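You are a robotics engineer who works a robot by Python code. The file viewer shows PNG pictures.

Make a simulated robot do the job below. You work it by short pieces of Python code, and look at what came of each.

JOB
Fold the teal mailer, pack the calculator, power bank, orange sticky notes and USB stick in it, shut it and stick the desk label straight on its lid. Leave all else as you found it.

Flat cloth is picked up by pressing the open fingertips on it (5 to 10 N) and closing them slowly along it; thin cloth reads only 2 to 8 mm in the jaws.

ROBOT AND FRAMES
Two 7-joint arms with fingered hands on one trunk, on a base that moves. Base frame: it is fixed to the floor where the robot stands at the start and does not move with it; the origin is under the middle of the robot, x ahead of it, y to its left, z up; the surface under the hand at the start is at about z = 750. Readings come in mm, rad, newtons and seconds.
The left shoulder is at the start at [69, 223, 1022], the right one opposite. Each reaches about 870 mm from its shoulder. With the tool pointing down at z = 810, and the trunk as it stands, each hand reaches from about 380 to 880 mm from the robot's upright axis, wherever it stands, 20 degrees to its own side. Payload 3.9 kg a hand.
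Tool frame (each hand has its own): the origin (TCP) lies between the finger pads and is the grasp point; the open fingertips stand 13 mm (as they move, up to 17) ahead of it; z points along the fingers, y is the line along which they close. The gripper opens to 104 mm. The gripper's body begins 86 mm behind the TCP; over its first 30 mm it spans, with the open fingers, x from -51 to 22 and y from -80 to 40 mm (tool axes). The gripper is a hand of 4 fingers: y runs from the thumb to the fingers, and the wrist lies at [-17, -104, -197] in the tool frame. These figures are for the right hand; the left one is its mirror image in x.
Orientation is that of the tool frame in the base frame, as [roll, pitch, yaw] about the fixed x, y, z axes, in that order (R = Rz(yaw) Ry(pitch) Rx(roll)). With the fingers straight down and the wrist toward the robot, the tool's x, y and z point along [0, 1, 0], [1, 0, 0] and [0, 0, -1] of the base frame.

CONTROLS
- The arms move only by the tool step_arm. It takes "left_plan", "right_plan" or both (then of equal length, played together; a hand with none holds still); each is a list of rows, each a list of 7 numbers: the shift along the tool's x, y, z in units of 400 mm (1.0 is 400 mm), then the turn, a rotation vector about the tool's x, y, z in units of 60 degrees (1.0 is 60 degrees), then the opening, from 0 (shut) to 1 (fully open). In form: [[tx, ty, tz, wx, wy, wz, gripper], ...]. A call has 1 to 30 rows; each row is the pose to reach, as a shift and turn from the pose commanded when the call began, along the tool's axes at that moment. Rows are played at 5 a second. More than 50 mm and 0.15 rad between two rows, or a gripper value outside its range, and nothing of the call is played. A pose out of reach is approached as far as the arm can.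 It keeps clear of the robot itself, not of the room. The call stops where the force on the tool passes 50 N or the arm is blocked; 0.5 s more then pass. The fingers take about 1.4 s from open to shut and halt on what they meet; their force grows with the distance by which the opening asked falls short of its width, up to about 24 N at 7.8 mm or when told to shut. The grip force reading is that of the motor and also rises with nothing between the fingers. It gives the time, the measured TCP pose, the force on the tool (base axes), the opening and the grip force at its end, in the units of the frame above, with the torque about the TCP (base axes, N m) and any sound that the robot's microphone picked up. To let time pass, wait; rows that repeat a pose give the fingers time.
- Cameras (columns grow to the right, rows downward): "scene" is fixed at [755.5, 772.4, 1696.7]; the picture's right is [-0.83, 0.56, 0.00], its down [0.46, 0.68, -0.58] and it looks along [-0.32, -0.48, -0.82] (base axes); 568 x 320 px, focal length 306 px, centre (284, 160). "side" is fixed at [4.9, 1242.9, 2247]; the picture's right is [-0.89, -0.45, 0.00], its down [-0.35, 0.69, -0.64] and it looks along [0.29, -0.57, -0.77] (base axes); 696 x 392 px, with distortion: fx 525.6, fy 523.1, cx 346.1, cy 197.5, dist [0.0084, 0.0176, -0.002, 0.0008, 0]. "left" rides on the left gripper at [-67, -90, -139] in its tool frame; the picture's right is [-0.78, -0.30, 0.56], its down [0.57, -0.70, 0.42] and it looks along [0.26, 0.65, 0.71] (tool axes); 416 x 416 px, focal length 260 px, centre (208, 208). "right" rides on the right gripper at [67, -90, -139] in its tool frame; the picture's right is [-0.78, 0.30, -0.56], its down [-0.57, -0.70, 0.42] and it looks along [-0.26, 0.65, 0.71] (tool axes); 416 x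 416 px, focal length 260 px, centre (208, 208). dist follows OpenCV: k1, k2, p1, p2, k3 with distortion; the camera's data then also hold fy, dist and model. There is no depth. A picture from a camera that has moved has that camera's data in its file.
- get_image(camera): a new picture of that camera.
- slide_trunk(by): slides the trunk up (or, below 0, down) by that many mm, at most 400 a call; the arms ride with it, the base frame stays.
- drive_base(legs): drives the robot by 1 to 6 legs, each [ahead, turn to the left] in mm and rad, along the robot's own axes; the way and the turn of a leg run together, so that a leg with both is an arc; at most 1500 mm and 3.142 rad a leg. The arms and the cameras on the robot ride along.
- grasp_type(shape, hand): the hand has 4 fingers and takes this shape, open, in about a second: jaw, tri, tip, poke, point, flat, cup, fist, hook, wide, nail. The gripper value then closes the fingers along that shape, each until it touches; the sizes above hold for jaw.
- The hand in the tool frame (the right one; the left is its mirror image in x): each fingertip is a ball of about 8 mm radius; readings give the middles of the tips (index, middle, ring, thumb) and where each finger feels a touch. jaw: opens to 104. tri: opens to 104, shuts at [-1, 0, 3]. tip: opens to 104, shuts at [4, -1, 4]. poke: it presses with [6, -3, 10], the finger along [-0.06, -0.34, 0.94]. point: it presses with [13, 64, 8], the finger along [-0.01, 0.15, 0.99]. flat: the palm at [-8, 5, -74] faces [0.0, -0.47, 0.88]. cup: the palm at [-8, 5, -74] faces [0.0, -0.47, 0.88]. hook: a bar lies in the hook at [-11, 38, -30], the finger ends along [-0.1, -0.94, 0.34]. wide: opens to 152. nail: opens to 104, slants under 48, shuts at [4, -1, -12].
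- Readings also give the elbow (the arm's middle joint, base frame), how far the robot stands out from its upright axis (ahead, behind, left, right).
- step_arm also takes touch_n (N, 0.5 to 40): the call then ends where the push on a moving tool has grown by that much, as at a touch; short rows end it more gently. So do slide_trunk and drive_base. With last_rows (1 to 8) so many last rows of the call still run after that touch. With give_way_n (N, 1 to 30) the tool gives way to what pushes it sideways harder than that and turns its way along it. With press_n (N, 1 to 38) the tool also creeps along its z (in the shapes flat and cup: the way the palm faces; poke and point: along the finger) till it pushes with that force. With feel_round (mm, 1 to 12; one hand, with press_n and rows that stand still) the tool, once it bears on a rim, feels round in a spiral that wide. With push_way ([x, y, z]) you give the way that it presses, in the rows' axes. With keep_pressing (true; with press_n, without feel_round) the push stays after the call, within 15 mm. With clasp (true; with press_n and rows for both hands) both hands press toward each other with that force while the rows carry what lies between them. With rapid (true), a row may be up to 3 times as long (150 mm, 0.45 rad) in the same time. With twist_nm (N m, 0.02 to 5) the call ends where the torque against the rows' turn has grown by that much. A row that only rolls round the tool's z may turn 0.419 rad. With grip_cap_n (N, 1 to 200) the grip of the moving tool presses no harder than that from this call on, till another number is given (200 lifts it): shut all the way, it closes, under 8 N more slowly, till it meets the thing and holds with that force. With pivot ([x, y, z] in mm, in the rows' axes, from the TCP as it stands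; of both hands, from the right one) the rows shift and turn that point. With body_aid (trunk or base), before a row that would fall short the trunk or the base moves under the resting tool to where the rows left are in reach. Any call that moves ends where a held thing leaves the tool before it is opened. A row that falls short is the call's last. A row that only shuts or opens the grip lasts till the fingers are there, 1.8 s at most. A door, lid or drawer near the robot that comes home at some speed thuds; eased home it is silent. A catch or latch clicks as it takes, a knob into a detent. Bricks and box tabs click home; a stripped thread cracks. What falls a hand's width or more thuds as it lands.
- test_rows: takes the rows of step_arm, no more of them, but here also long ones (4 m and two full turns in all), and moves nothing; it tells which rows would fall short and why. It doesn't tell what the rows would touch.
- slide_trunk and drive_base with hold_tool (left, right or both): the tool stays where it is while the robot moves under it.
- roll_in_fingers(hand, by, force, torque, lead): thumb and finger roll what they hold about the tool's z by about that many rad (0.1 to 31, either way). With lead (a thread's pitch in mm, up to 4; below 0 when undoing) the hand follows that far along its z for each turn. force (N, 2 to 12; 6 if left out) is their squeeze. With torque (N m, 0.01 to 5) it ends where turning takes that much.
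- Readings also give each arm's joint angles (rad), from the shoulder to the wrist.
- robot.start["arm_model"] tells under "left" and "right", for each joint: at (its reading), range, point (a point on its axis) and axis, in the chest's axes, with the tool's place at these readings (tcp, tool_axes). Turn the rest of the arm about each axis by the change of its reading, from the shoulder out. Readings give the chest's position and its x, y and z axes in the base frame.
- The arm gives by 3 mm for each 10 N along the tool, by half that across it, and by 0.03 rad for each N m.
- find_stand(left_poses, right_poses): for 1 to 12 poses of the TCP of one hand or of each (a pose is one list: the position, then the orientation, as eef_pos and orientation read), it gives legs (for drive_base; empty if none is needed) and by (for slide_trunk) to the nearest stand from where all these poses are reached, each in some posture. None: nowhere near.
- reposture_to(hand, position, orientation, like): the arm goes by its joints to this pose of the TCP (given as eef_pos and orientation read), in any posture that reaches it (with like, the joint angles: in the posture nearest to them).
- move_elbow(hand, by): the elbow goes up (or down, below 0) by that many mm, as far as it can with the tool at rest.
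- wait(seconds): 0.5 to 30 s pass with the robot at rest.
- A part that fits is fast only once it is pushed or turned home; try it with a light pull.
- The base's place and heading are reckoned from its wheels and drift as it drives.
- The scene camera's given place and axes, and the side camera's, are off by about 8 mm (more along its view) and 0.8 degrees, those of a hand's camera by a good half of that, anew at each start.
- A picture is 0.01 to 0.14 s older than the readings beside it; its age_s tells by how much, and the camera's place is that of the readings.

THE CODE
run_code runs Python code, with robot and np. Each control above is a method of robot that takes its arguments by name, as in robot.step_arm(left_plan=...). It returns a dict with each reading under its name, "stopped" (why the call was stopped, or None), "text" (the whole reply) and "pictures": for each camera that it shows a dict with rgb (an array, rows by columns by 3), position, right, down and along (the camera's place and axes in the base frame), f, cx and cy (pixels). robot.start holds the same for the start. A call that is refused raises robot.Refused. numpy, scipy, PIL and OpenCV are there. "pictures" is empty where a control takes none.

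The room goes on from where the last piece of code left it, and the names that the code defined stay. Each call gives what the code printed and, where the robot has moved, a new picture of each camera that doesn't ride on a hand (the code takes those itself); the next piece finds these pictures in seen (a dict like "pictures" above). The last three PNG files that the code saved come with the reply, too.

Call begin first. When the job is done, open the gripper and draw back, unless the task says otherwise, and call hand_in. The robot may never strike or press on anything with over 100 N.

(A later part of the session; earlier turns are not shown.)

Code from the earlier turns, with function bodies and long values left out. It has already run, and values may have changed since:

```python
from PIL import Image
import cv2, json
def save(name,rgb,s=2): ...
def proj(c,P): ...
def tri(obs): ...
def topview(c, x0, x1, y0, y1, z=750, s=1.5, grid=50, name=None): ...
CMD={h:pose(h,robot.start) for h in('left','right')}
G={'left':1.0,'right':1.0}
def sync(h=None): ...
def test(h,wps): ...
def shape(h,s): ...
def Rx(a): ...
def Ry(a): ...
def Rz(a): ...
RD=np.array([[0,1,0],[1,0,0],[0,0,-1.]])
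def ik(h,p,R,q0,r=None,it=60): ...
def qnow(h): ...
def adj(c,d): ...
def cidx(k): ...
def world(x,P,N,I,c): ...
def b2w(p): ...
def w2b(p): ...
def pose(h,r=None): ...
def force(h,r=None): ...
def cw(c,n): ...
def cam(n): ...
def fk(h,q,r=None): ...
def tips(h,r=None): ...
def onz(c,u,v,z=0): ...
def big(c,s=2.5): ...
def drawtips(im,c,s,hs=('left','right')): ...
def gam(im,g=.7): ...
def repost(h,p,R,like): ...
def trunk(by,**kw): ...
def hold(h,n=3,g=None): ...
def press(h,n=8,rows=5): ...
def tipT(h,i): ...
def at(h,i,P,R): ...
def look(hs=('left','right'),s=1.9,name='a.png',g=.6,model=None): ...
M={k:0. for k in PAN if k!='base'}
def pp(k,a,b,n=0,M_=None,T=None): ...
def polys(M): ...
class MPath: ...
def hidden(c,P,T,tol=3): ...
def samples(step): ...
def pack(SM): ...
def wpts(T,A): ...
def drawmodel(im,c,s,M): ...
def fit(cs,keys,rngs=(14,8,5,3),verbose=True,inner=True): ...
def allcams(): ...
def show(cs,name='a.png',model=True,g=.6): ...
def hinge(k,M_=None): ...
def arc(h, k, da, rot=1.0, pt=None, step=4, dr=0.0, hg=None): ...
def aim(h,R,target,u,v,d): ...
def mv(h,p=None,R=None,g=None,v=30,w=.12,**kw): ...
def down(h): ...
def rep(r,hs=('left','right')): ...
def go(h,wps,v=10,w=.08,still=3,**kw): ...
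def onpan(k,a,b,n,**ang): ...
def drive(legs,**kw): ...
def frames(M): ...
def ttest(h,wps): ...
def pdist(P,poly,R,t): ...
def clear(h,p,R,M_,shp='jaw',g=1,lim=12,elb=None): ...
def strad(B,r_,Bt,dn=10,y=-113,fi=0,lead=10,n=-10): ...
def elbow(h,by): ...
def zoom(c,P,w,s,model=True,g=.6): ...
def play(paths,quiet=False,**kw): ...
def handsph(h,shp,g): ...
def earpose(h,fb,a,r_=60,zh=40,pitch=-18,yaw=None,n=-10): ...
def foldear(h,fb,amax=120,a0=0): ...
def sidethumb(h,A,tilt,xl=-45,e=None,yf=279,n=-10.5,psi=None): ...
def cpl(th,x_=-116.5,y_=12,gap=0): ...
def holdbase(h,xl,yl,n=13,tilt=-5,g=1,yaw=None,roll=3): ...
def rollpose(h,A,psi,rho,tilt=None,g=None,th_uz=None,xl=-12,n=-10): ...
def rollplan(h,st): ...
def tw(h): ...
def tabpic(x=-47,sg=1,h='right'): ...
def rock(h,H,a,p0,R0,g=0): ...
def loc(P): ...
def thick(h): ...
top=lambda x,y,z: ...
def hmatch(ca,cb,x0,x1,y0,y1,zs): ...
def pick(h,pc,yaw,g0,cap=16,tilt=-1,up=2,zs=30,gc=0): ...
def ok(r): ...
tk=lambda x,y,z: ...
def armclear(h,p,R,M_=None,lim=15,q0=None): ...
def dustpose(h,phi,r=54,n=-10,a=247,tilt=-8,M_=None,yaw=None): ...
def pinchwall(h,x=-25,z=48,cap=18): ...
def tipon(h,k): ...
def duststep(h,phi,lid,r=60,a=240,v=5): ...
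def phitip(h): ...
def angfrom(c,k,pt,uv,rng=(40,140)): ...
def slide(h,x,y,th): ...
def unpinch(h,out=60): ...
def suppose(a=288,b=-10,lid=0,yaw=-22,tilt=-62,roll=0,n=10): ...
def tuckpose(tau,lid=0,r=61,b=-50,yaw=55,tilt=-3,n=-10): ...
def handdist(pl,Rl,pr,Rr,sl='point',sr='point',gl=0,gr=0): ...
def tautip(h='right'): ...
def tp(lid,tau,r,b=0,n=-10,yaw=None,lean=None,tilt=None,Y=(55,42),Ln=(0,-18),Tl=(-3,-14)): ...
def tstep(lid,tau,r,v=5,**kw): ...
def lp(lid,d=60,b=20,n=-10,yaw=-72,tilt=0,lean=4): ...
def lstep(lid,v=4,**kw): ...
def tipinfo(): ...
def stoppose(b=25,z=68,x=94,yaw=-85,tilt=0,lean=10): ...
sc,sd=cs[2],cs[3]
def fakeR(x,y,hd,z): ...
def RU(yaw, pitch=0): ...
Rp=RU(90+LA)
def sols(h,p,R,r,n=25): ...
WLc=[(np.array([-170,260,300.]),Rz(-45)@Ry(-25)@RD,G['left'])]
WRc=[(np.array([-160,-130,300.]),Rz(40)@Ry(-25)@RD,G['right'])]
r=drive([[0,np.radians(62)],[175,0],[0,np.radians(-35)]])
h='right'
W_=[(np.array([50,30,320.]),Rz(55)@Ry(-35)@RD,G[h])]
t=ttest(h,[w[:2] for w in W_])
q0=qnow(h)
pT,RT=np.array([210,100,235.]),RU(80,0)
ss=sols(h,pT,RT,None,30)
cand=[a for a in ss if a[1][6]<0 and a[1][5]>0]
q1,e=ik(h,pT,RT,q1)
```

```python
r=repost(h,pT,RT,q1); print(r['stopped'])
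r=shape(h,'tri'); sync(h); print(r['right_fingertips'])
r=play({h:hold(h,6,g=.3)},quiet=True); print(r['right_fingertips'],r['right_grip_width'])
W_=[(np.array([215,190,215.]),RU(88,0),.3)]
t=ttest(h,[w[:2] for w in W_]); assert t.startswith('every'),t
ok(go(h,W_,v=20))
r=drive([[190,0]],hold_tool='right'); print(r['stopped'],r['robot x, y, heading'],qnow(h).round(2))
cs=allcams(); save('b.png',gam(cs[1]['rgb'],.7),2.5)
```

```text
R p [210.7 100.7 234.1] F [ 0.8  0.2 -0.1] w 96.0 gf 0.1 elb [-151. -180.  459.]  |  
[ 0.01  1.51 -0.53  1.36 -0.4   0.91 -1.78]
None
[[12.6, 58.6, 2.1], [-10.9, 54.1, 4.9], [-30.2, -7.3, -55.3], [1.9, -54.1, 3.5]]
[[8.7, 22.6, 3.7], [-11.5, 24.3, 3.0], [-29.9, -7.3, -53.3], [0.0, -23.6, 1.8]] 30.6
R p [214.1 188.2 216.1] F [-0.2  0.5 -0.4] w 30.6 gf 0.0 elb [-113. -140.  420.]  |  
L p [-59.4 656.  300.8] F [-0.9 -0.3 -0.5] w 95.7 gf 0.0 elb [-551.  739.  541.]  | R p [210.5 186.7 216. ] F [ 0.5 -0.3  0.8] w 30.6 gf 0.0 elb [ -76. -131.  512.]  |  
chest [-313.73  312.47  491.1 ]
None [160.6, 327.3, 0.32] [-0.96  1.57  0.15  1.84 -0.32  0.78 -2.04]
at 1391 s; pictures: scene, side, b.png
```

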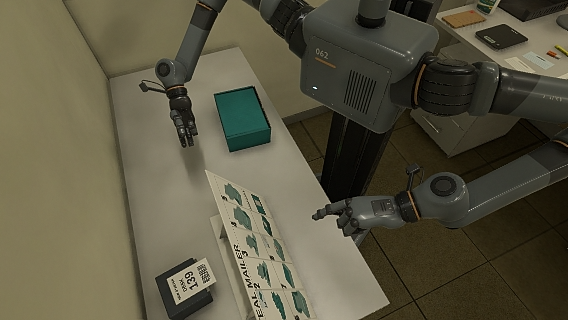

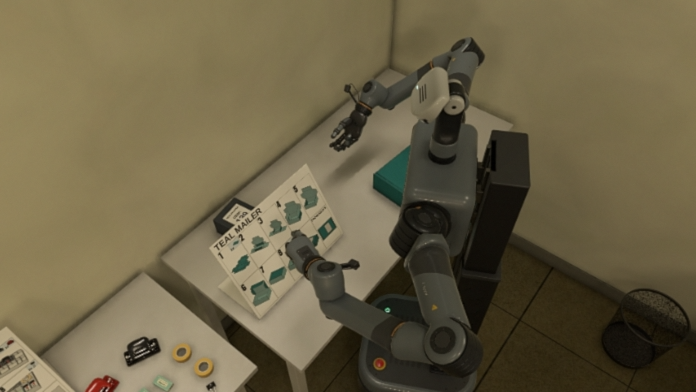

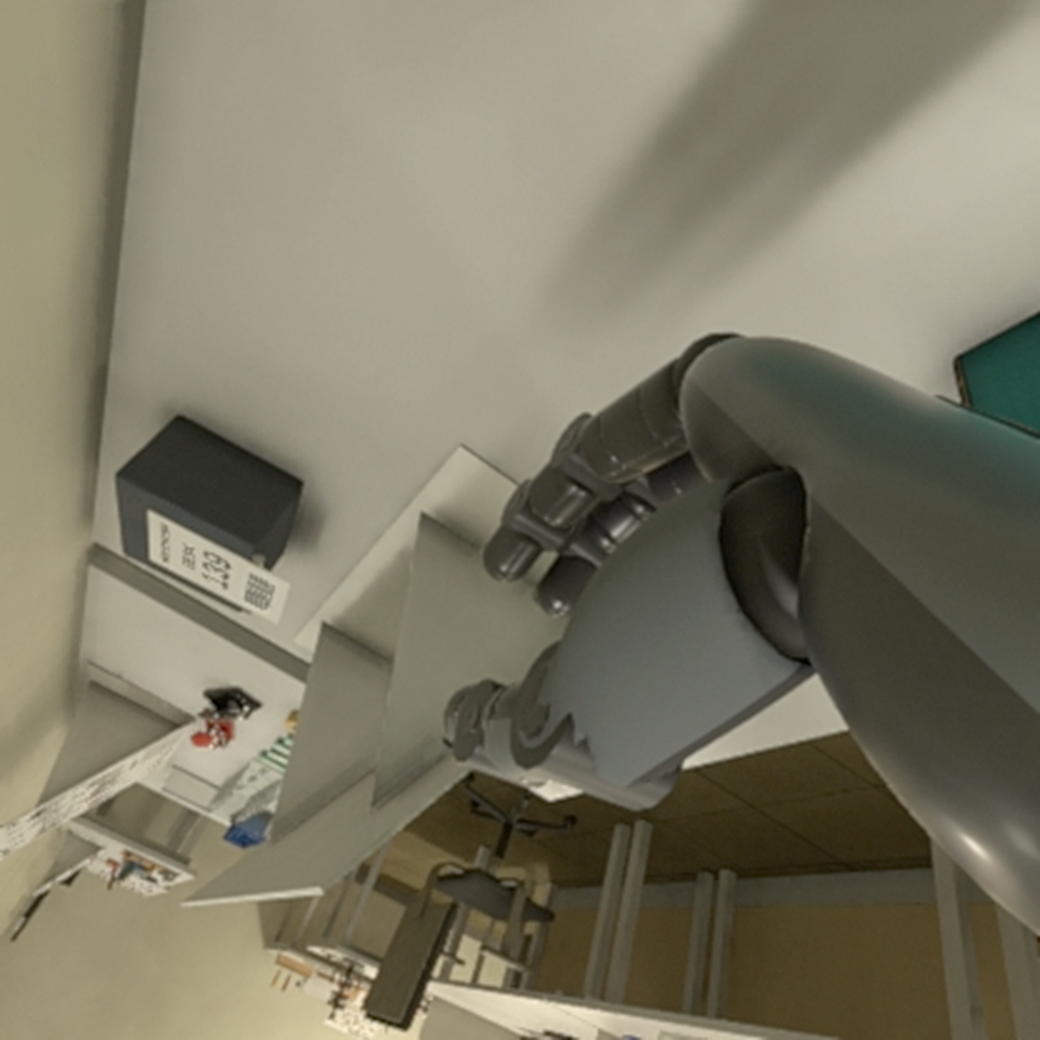

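```python
c1=cs[1]
def mvr(W_,v=14,**kw):
    W_=[(np.array(w[0],float),w[1],G['right'] if len(w)<3 else w[2]) for w in W_]
    t=ttest('right',[w[:2] for w in W_]); assert t.startswith('every'),t
    q=qnow('right')
    for w in W_:
        s=clear('right',w[0],w[1],M,'jaw',w[2],lim=10)+' '+armclear('right',w[0],w[1],q0=q)
        if s.strip():print('clear',w[0].round(),s)
    return ok(go('right',W_,v=v,**kw))
mvr([((285,300,190),Rp),((305,440,165),Rp)])
c2=cam('right')
mvr([((297,440,82),Rp)],v=10)
c3=cam('right')
save('a.png',gam(c2['rgb'],.7),2.5);save('b.png',gam(c3['rgb'],.7),2.5)
print(qnow(h).round(2))
```

```text
R p [305.2 441.  163.7] F [-0.1  0.1 -0.1] w 30.6 gf 0.2 elb [ 82.  12. 366.]  |  
R p [296.6 441.2  80.8] F [-0.3 -0.2  0. ] w 30.6 gf 0.1 elb [ 69.  37. 331.]  |  
[ 0.47  0.92 -0.95  1.14 -0.78  0.77 -1.75]
at 1399 s; pictures: scene, side, a.png, b.png
```

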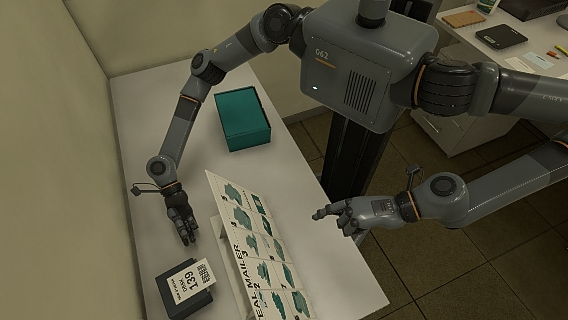

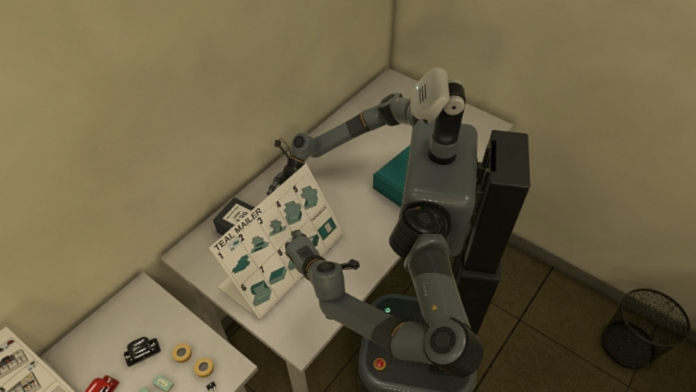

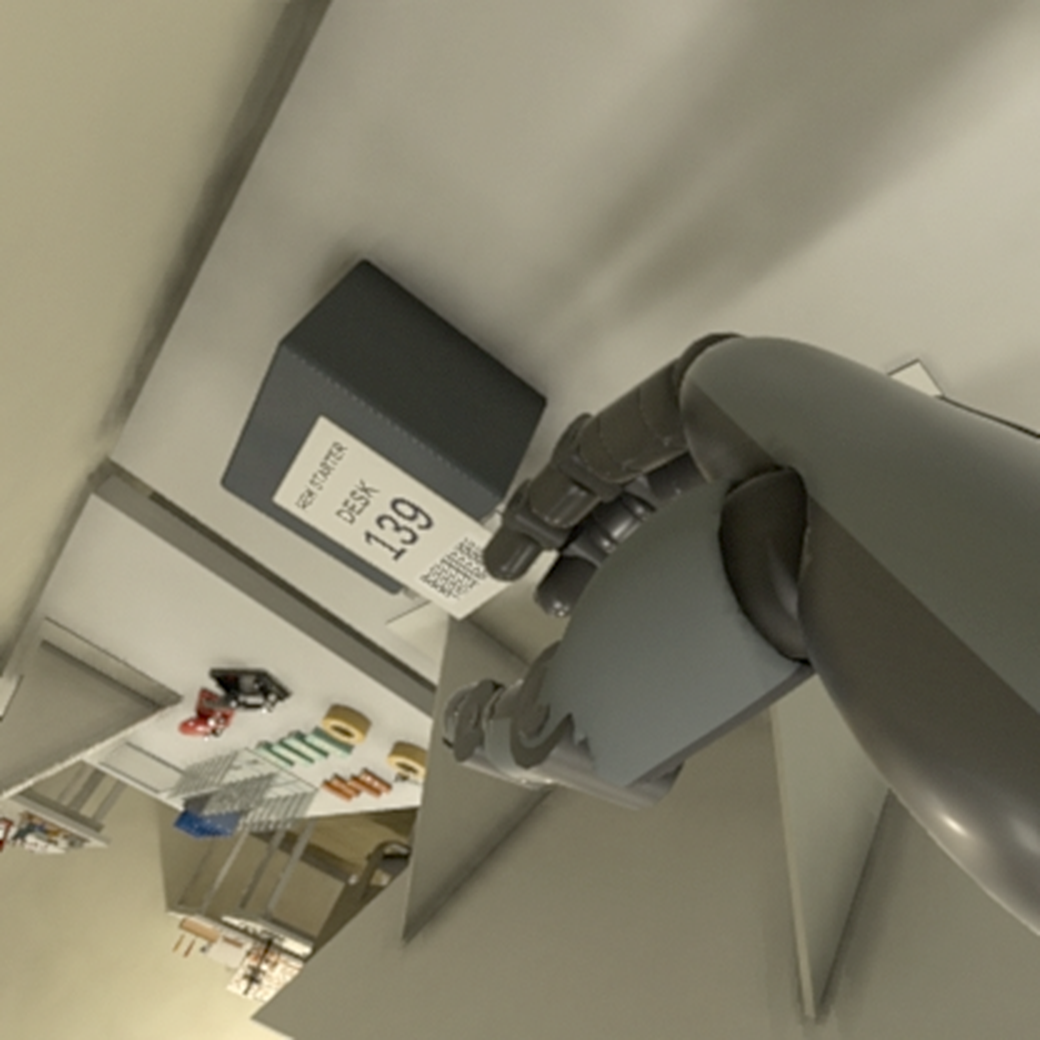

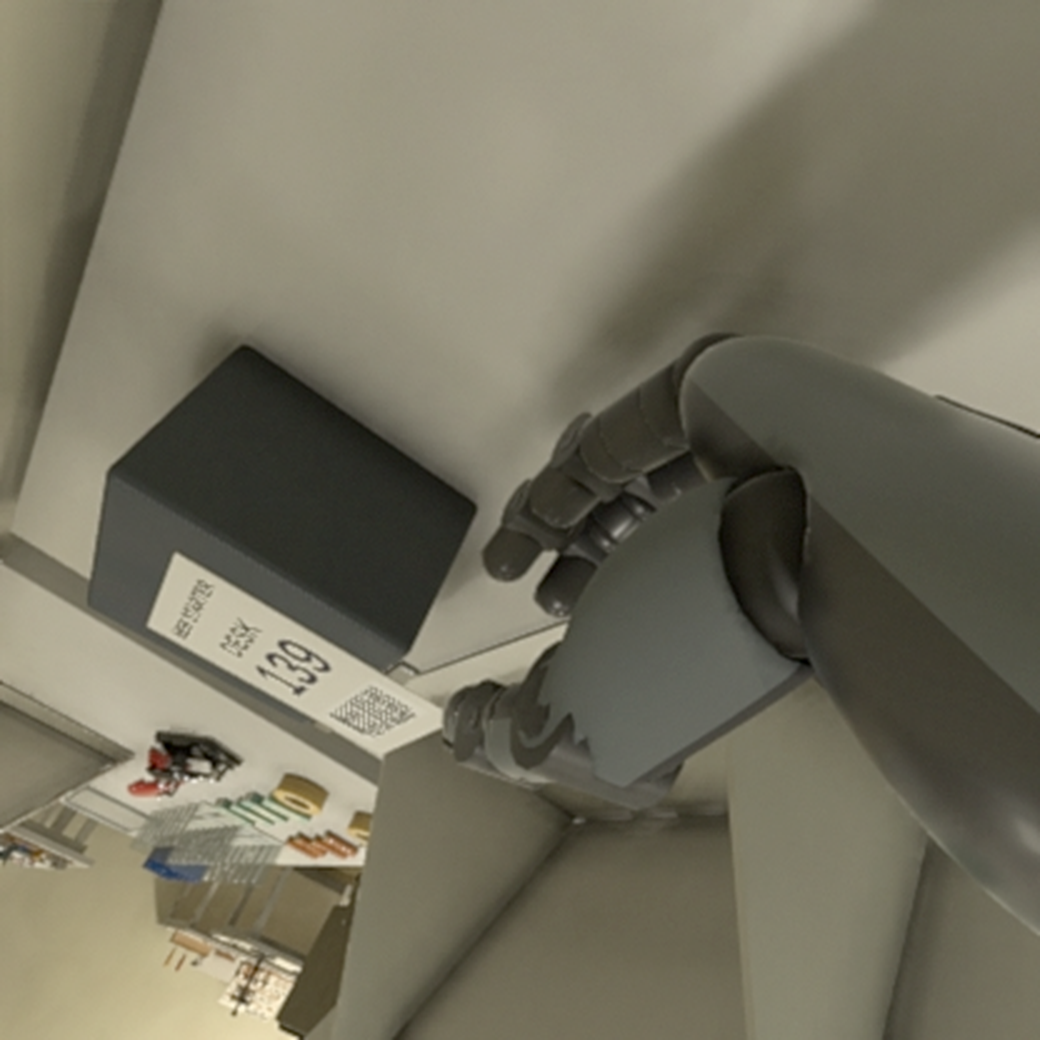

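```python
def T3(*o): 
    P,e=tri([(c,u/2.5,v/2.5) for c,(u,v) in zip((c1,c2,c3),o) if u is not None]); return P,np.round(e,1)
N=(None,None)
res={}
for nm,o in dict(A=((148,510),(321,416),(174,552)),B=((148,560),(272,499),(147,625)),C=((277,620),(459,618),(381,756)),bFR=((303,484),(546,402),(476,507)),bBR=((180,416),(365,259),(244,346)),bar=(N,(499,506),(406,666))).items():
    res[nm],e=T3(*o);print(nm,res[nm].round(1),e)
zL=np.mean([res[k][2] for k in 'ABC'])
print('D',onz(c1,291/2.5,585/2.5,zL), res['A']+res['C']-res['B'])
a=topview(c2,230,440,440,630,zL,4,20);b=topview(c3,230,440,440,630,zL,4,20)
Image.fromarray(gam(np.hstack([a,b]),.7)).save('a.png')
save('b.png',gam(c3['rgb'][235:315,120:210],.6),10)
```

```text
A [375.8 534.8  76.3] [0.6 0.5 0.6]
B [365.4 609.8  77.1] [1.  0.8 0.4]
C [252.8 590.6  77.6] [1.7 0.8 1.1]
bFR [298.1 504.8   2.6] [1.3 0.9 0.7]
bBR [403.6 518.1   3.1] [1.7 1.4 0.9]
bar [299.2 500.2  80.4] [0.9 0.9]
D [260.66 519.04  77.  ] [263.22 515.53  76.78]
at 1399 s; pictures: a.png, b.png
```

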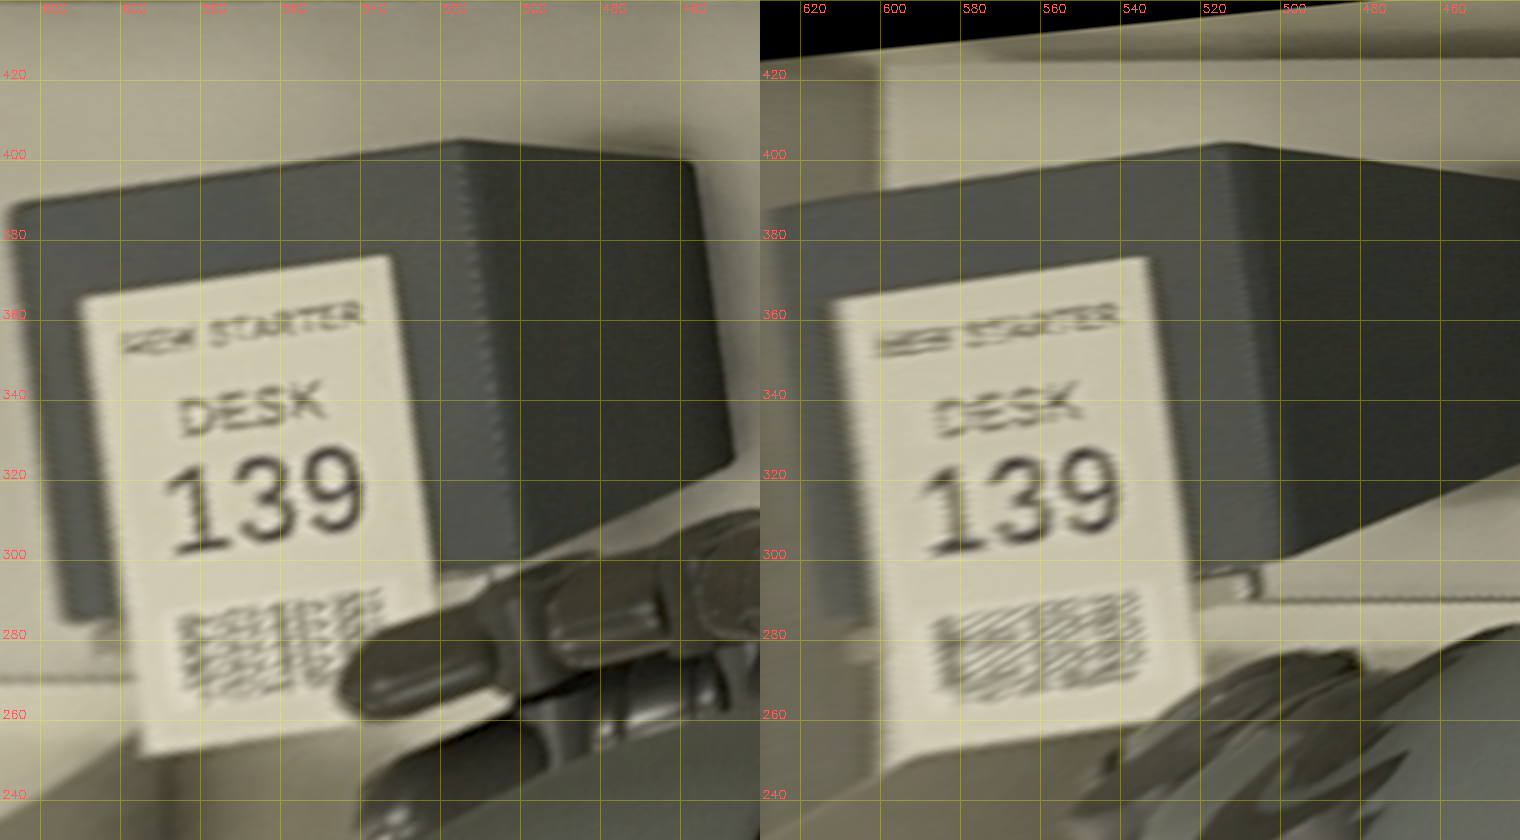

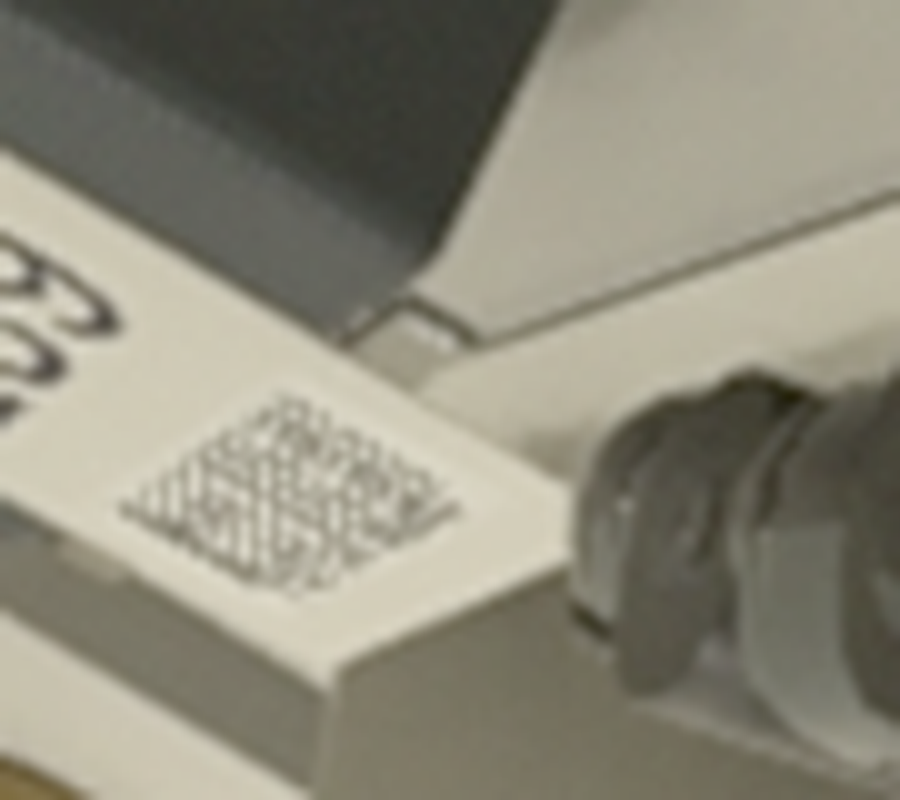

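```python
LA=8.0; u=Rz(LA)@[1,0,0];w_=Rz(LA)@[0,1,0]; Rp=RU(90+LA)
Dc=np.array([262.7,518.3,76.])
mvr([((290,440,120),Rp)],v=10)
r=shape(h,'tip'); sync(h); print(r['right_fingertips'])
for g in (0,.3):
    r=play({h:hold(h,8,g=g)},quiet=True,grip_cap_n=10); print(g,r['right_fingertips'],r['right_grip_width'])
pinch=np.array([4,-1,4.])
pk=Dc+u*13+w_*15-Rp@pinch
mvr([(pk-w_*50+[0,0,30],Rp),(pk-w_*42,Rp)],v=8)
c4=cam('right'); im=gam(big(c4,2.5),.7); drawtips(im,c4,2.5)
for P in (Dc,Dc+u*114,Dc+w_*76,Dc+u*114+w_*76,Dc+u*13+w_*15):
    x,y=proj(c4,P)[0]*2.5; cv2.circle(im,(int(x),int(y)),3,(255,255,0),-1)
Image.fromarray(im).save('a.png')
print([(np.array([u,w_,[0,0,1]])@(t-Dc)).round(1) for t in tips(h)])
```

```text
R p [290.8 439.9 119.7] F [-0.2  0.1  0.6] w 30.6 gf 0.0 elb [ 75.  17. 348.]  |  
[[12.8, 58.1, 3.3], [-11.2, -3.3, -42.3], [-29.9, -7.3, -53.3], [-0.1, -58.8, 1.5]]
0 [[6.7, 2.7, 4.1], [-10.6, -3.2, -46.6], [-29.9, -7.3, -53.3], [0.7, -21.8, 2.9]] 5.5
0.3 [[9.4, 21.0, 4.3], [-10.6, -3.2, -46.6], [-29.9, -7.3, -53.3], [0.6, -23.9, 2.6]] 28.6
R p [276.3 490.1  74.2] F [-0.2  0.  -0.1] w 28.6 gf 0.1 elb [ 78.  62. 319.]  |  
[array([ 19. , -25.6, -22.8]), array([ -1. , -76.5,   1.4]), array([-20.3, -83.2,   5.5]), array([ 10.2, -27.3,  22.1])]
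at 1413 s; pictures: scene, side, a.png
```

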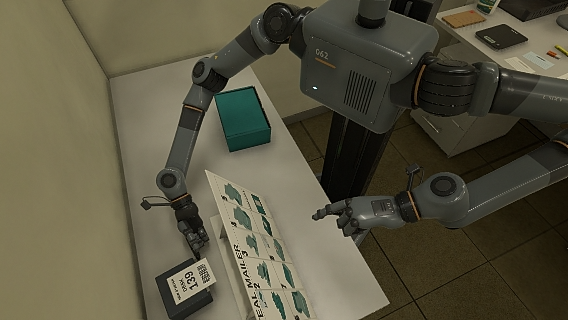

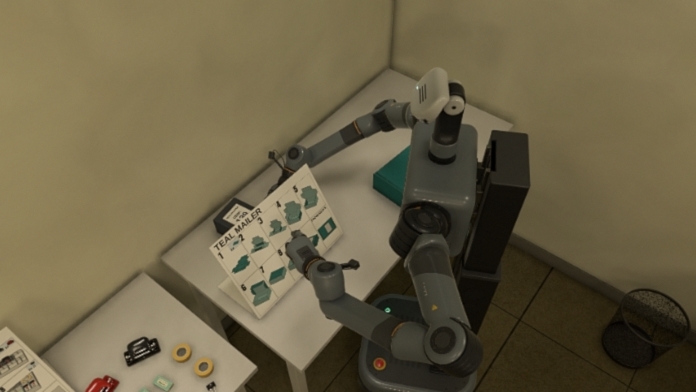

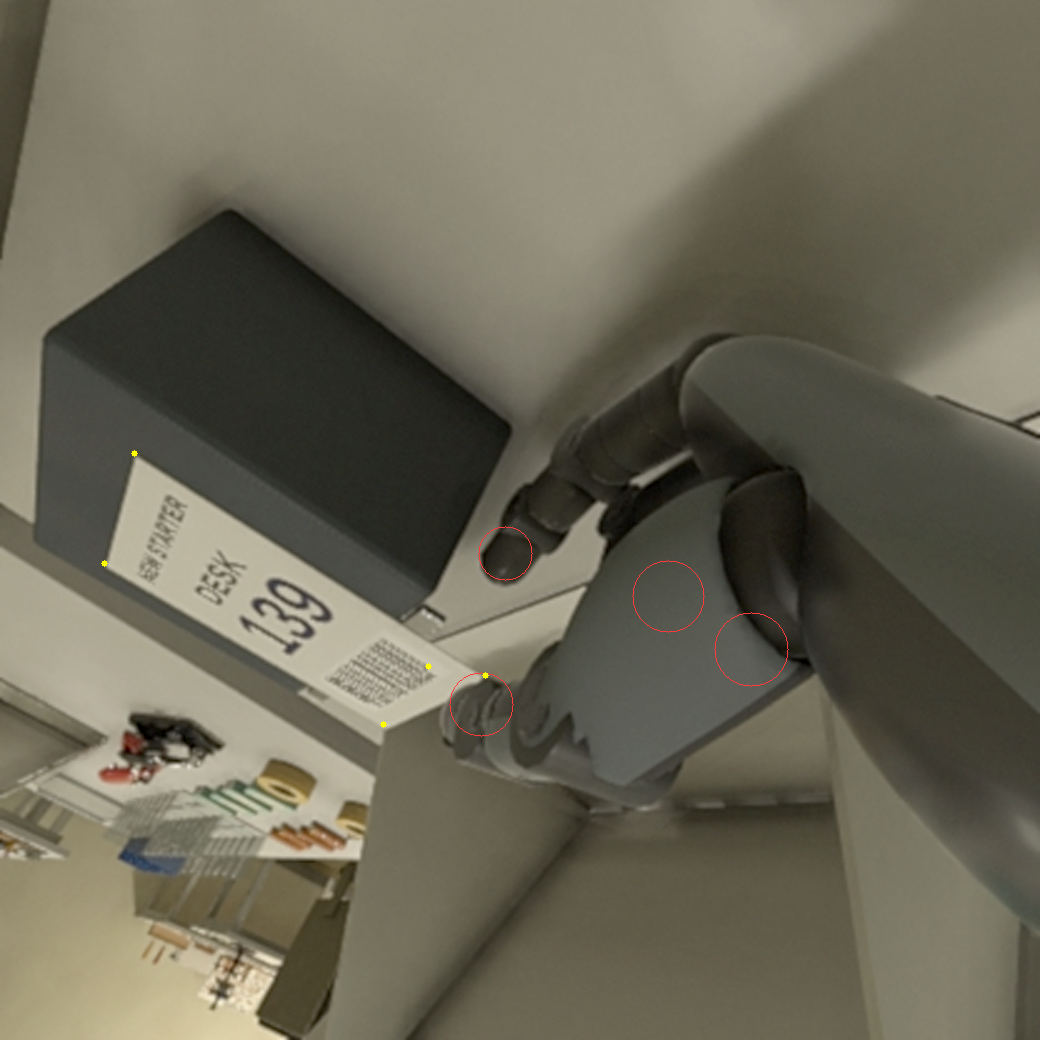

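```python
for cap in (10,200):
    r=play({h:hold(h,1,g=0)},quiet=True,grip_cap_n=cap); print(cap,r['right_fingertips'],r['right_grip_width'],r['right_gripper_force'],r.get('right_touch'))
    r=play({h:hold(h,6,g=0)},quiet=True); print(cap,r['right_fingertips'],r['right_grip_width'],r['right_gripper_force'],r.get('right_touch'))
    if cap==200: c5=cam('right')
    r=play({h:hold(h,5,g=.3)},quiet=True)
im=gam(big(c5,2.5),.7); Image.fromarray(im).save('a.png')
```

```text
10 [[7.0, 3.3, 4.1], [-11.0, -2.3, -46.1], [-30.5, -6.4, -54.9], [-0.3, -7.6, 1.7]] 0.2 10.1 None
10 [[6.4, 1.6, 3.5], [-11.1, -1.6, -57.6], [-29.7, -5.2, -64.5], [-0.6, -6.3, 1.5]] 0.2 9.4 None
200 [[7.8, -0.1, 2.6], [-12.2, -4.3, -48.1], [-30.0, -7.0, -56.3], [-0.6, -8.4, 3.2]] 0.3 24.2 None
200 [[7.2, 1.8, 5.1], [-10.9, -3.1, -46.0], [-30.3, -7.5, -54.2], [-0.5, -7.8, 3.9]] 0.3 24.0 None
at 1423 s; pictures: scene, side, a.png
```

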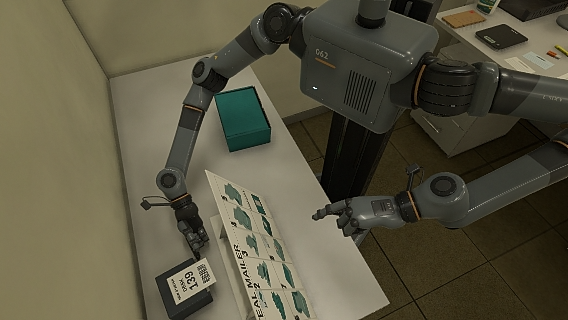

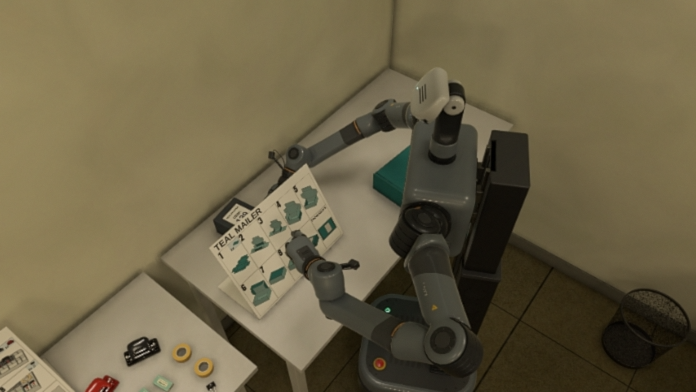

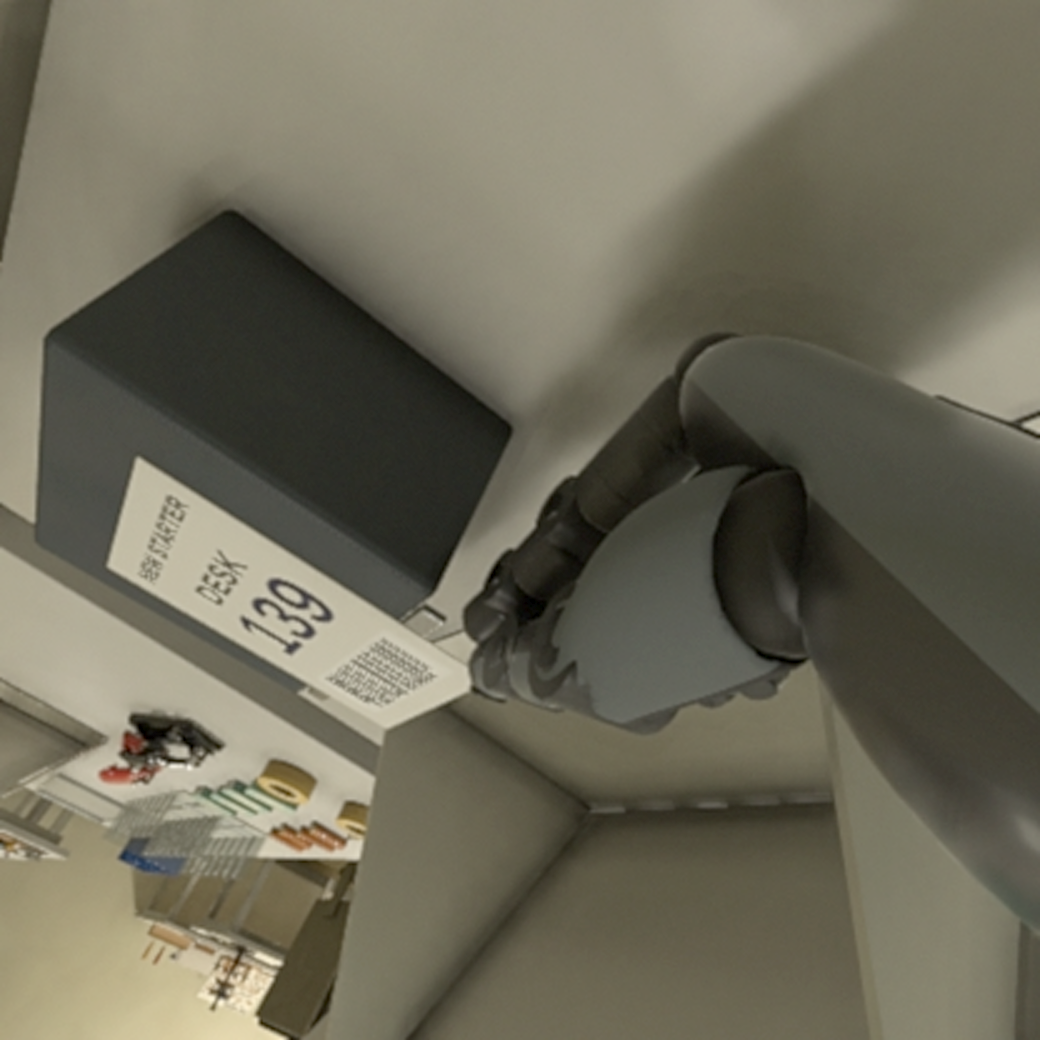

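```python
p,R=CMD[h]
mvr([(p-w_*20+[0,0,45],Rp)],v=10)
r=shape(h,'tri'); sync(h)
r=play({h:hold(h,6,g=.25)},quiet=True,grip_cap_n=200); print(r['right_fingertips'],r['right_grip_width'])
Rp=RU(90+LA-6)
Dc=np.array([262.3,519.0,76.])
pk=Dc+u*19+w_*14-Rp@np.array([7,0,4.])
ax=Rp[:,2]
mvr([(pk-ax*48+[0,0,25],Rp),(pk-ax*40+[0,0,1],Rp)],v=8)
LF=lambda P:(np.array([u,w_,[0,0,1]])@(P-Dc)).round(1)
print([LF(t) for t in tips(h)])
r=go(h,[(pk+[0,0,1],Rp,.25)],v=4,touch_n=2.5); print(r['stopped'])
print([LF(t) for t in tips(h)],r.get('right_touch'))
c4=cam('right'); im=gam(big(c4,2.5),.7); drawtips(im,c4,2.5)
for P in (Dc,Dc+u*114,Dc+w_*76,Dc+u*114+w_*76):
    x,y=proj(c4,P)[0]*2.5; cv2.circle(im,(int(x),int(y)),3,(255,255,0),-1)
Image.fromarray(im).save('a.png')
```

```text
R p [278.8 469.6 119.7] F [-0.1 -0.2  0.4] w 30.9 gf 0.1 elb [ 79.  27. 345.]  |  
[[8.5, 21.4, 3.9], [-10.8, 20.9, 3.8], [-29.8, -7.5, -54.0], [-0.7, -21.6, 3.3]] 25.5
R p [273.8 491.4  78. ] F [ 0.1 -0.3 -0. ] w 25.5 gf 0.1 elb [ 68.  43. 320.]  |  
[array([ 16.4, -25.9, -19.4]), array([ -2.9, -24. , -18.9]), array([-27.6, -79.6,   9.5]), array([  7.2, -25.6,  23.6])]
R p [272.1 531.8  77.9] F [ 0.2  0.  -0.1] w 25.5 gf 0.1 elb [ 77.  79. 315.]  |  
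None
[array([ 20.3,  14.3, -19.5]), array([  1.1,  16.2, -19. ]), array([-23.7, -39.4,   9.4]), array([11.2, 14.6, 23.5])] None
at 1434 s; pictures: scene, side, a.png
```

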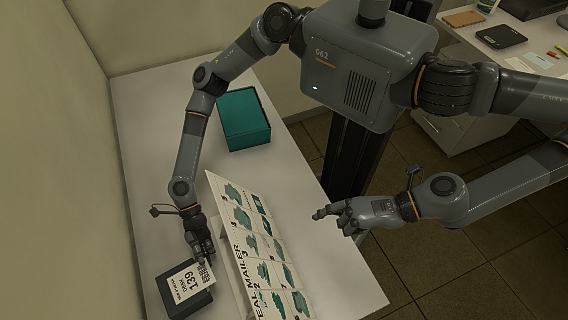

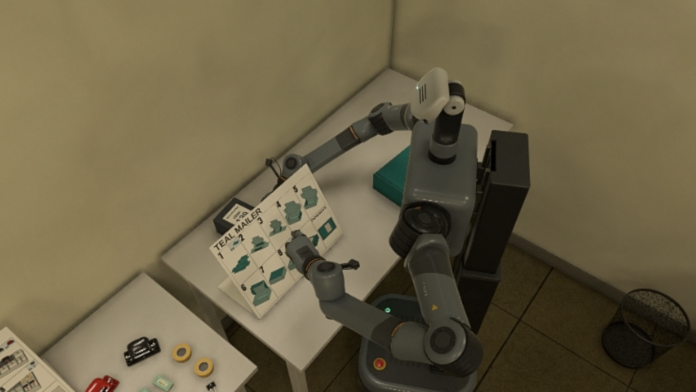

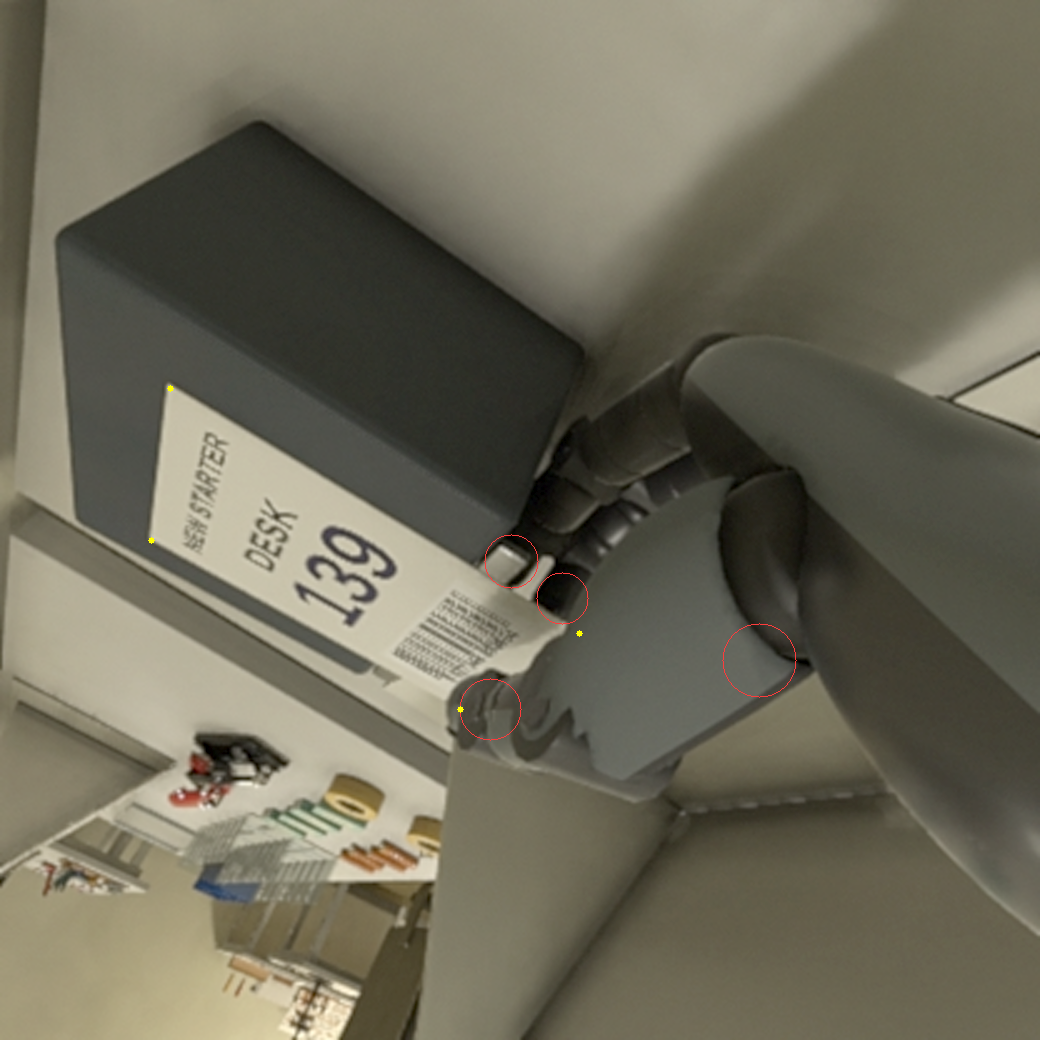

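```python
p,R=CMD[h]
r=go(h,[(p+[0,0,-1.5],R,.25)],v=2,still=1,quiet=True)
r=play({h:[(CMD[h][0],R,g) for g in (.2,.15,.11,.11,.11)]},quiet=True); print([LF(t) for t in tips(h)],r.get('right_touch'),force(h).round(1))
r=play({h:hold(h,8,g=0)},grip_cap_n=12); print([LF(t) for t in tips(h)],r.get('right_touch'),force(h).round(1))
c5=cam('right'); im=gam(big(c5,2.5),.7); drawtips(im,c5,2.5)
for P in (Dc,Dc+u*114,Dc+w_*76,Dc+u*114+w_*76):
    x,y=proj(c5,P)[0]*2.5; cv2.circle(im,(int(x),int(y)),3,(255,255,0),-1)
Image.fromarray(im).save('a.png')
```

```text
[array([ 20.2,  13. , -14. ]), array([  2.1,  15. , -13.1]), array([-22.9, -40.4,   7.4]), array([12.2, 13.9, 14.1])] None [-0.7 -0.3 -0.2]
R p [272.4 531.5  76. ] F [-1.1  0.7  0. ] w 0.0 gf 12.7 elb [ 78.  77. 313.] T{'i': [12, 4, 4], 'm': [-11, 1, 3], 't': [0, 1, 2]} |  
[array([18.7, 14.1, -7.3]), array([ 0.6, 15.3, -6.5]), array([-24.9, -49.6,   5. ]), array([12.1, 12.7,  5.9])] [[11.6, 3.9, 3.8], [-11.1, 1.1, 3.0], None, [-0.4, 1.0, 2.3]] [-1.9  0.5 -0.5]
at 1438 s; pictures: scene, side, a.png
```

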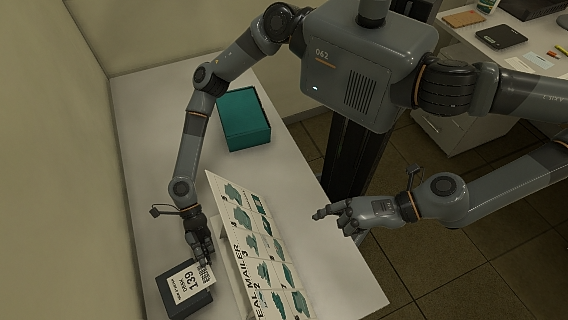

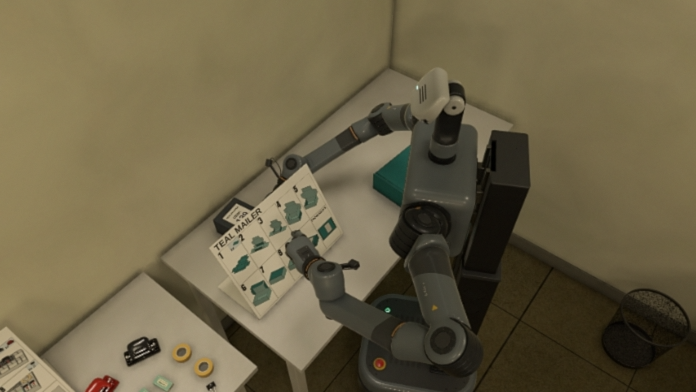

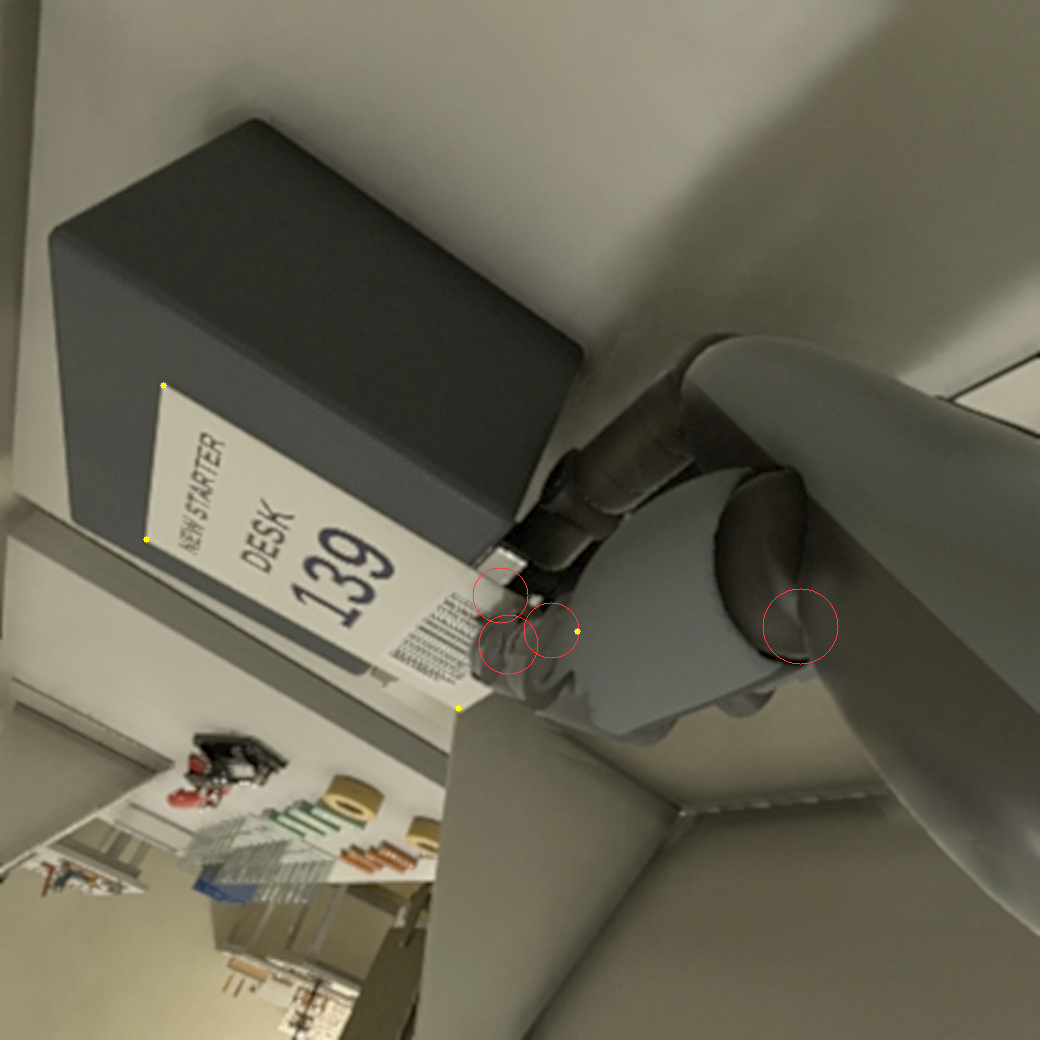

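```python
p,R=CMD[h]
for d in (-u*4+[0,0,.5],-u*9+[0,0,4],-u*12+[0,0,14]):
    r=go(h,[(p+d,R,0)],v=2,still=2,quiet=True); print(r['stopped'],r.get('heard'),force(h).round(1),r.get('right_touch'),r['right_fingertips'])
    if r['stopped'] or np.linalg.norm(force(h))>10: break
c5=cam('right'); im=gam(big(c5,2.5),.7); drawtips(im,c5,2.5)
for P in (Dc,Dc+u*114,Dc+w_*76,Dc+u*114+w_*76):
    x,y=proj(c5,P+d)[0]*2.5; cv2.circle(im,(int(x),int(y)),3,(255,255,0),-1)
Image.fromarray(im).save('a.png')
```

```text
None None [-1.2  0.7  0.3] [[6.9, 0.5, 2.6], [-10.9, 0.9, 3.3], None, [0.0, -0.3, 1.9]] [[7.6, 5.8, 2.9], [-11.5, 6.5, 3.2], [-30.3, -5.0, -63.9], [0.2, -5.9, 1.8]]
None None [ 0.8  0.3 -1.4] [[7.2, 1.5, 3.0], [-11.2, -0.4, 2.8], None, [0.1, 0.2, 1.7]] [[7.6, 5.8, 2.9], [-11.1, 6.3, 3.6], [-30.3, -5.0, -63.9], [0.2, -5.9, 1.8]]
None None [ 0.  -0.1  0.2] [[7.9, 1.9, 3.4], [-11.5, 0.1, 1.9], None, [0.1, -0.5, 2.0]] [[6.1, 7.2, 3.2], [-11.1, 6.3, 3.6], [-30.3, -5.0, -63.9], [0.2, -5.9, 1.8]]
at 1443 s; pictures: scene, side, a.png
```

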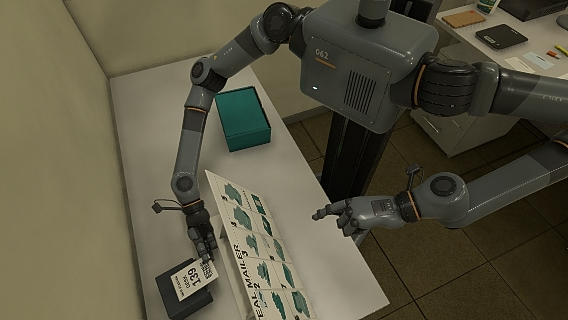

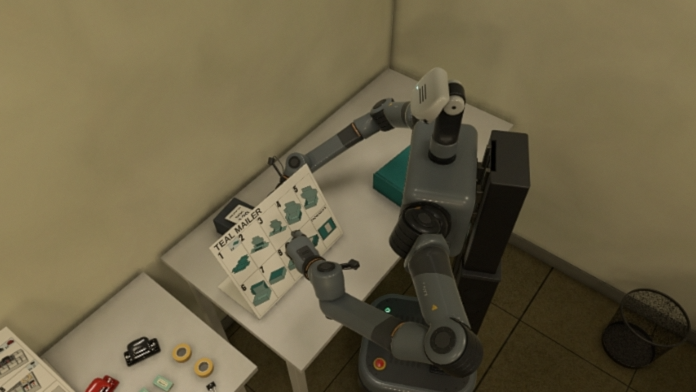

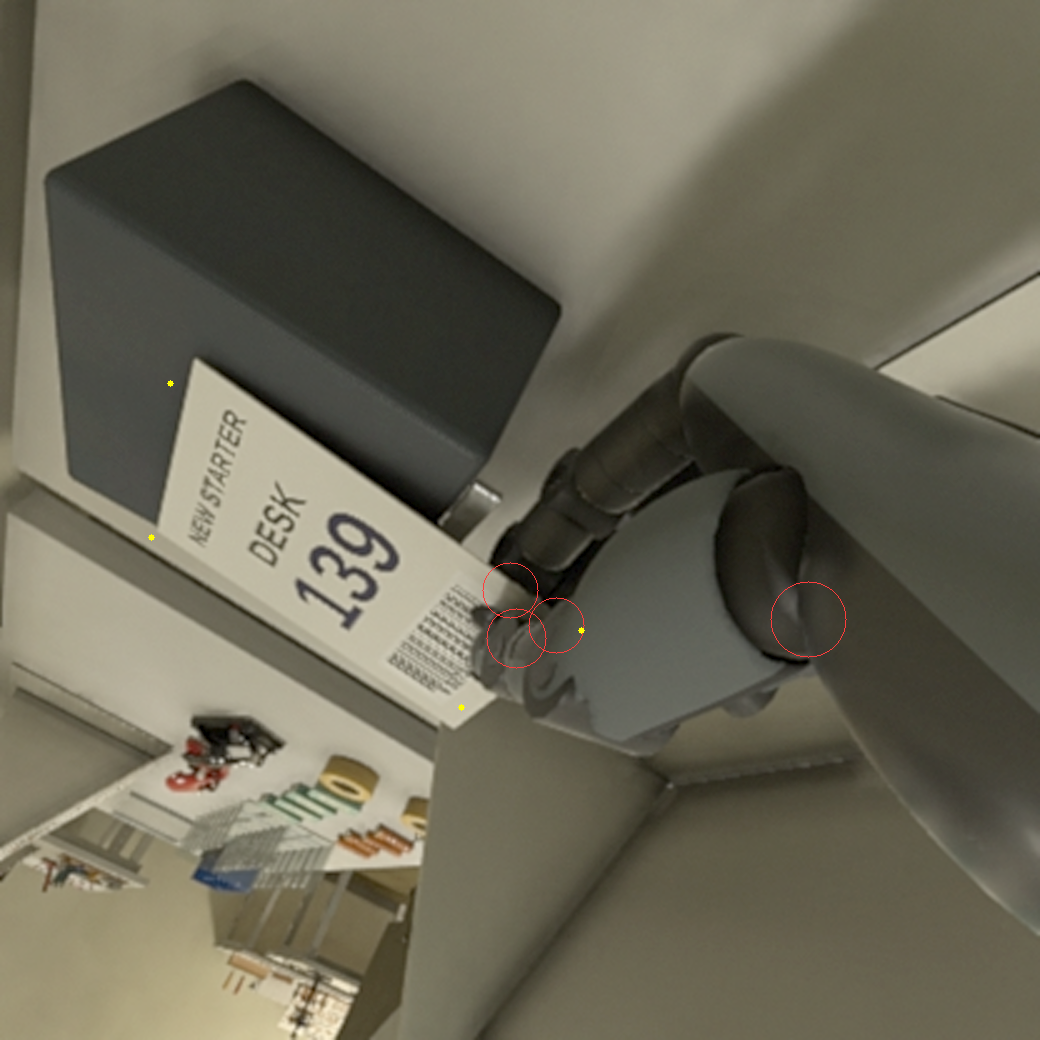

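```python
p,R=CMD[h]
r=mvr([(p+[3,0,30],R,0)],v=5)
c6=cam('right')
r=mvr([(p+[10,-150,50],R,0),(np.array([225,230,165.]),R,0)],v=9)
print(r.get('right_touch'),qnow(h).round(2))
cs=allcams()
save('a.png',gam(c6['rgb'],.7),2.5); save('b.png',gam(cs[1]['rgb'],.7),2.5)
```

```text
clear [263. 530. 120.] CARD:wrist=27 
R p [264.3 530.3 120.1] F [ 0.1  0.2 -0.1] w 1.1 gf 8.1 elb [ 92.  55. 340.] T{'i': [7, 3, 3], 'm': [-11, 0, 2], 't': [0, 0, 2]} |  
R p [224.6 229.5 165.7] F [ 0.  -0.2  0. ] w 0.5 gf 8.0 elb [ -31. -116.  460.] T{'i': [8, 2, 3], 'm': [-10, 0, 2], 't': [0, 1, 3]} |  
[[8.1, 1.7, 3.0], [-10.1, 0.2, 2.0], None, [-0.2, 0.9, 2.7]] [-0.37  1.51 -0.4   1.72 -0.41  0.77 -2.02]
at 1453 s; pictures: scene, side, a.png, b.png
```

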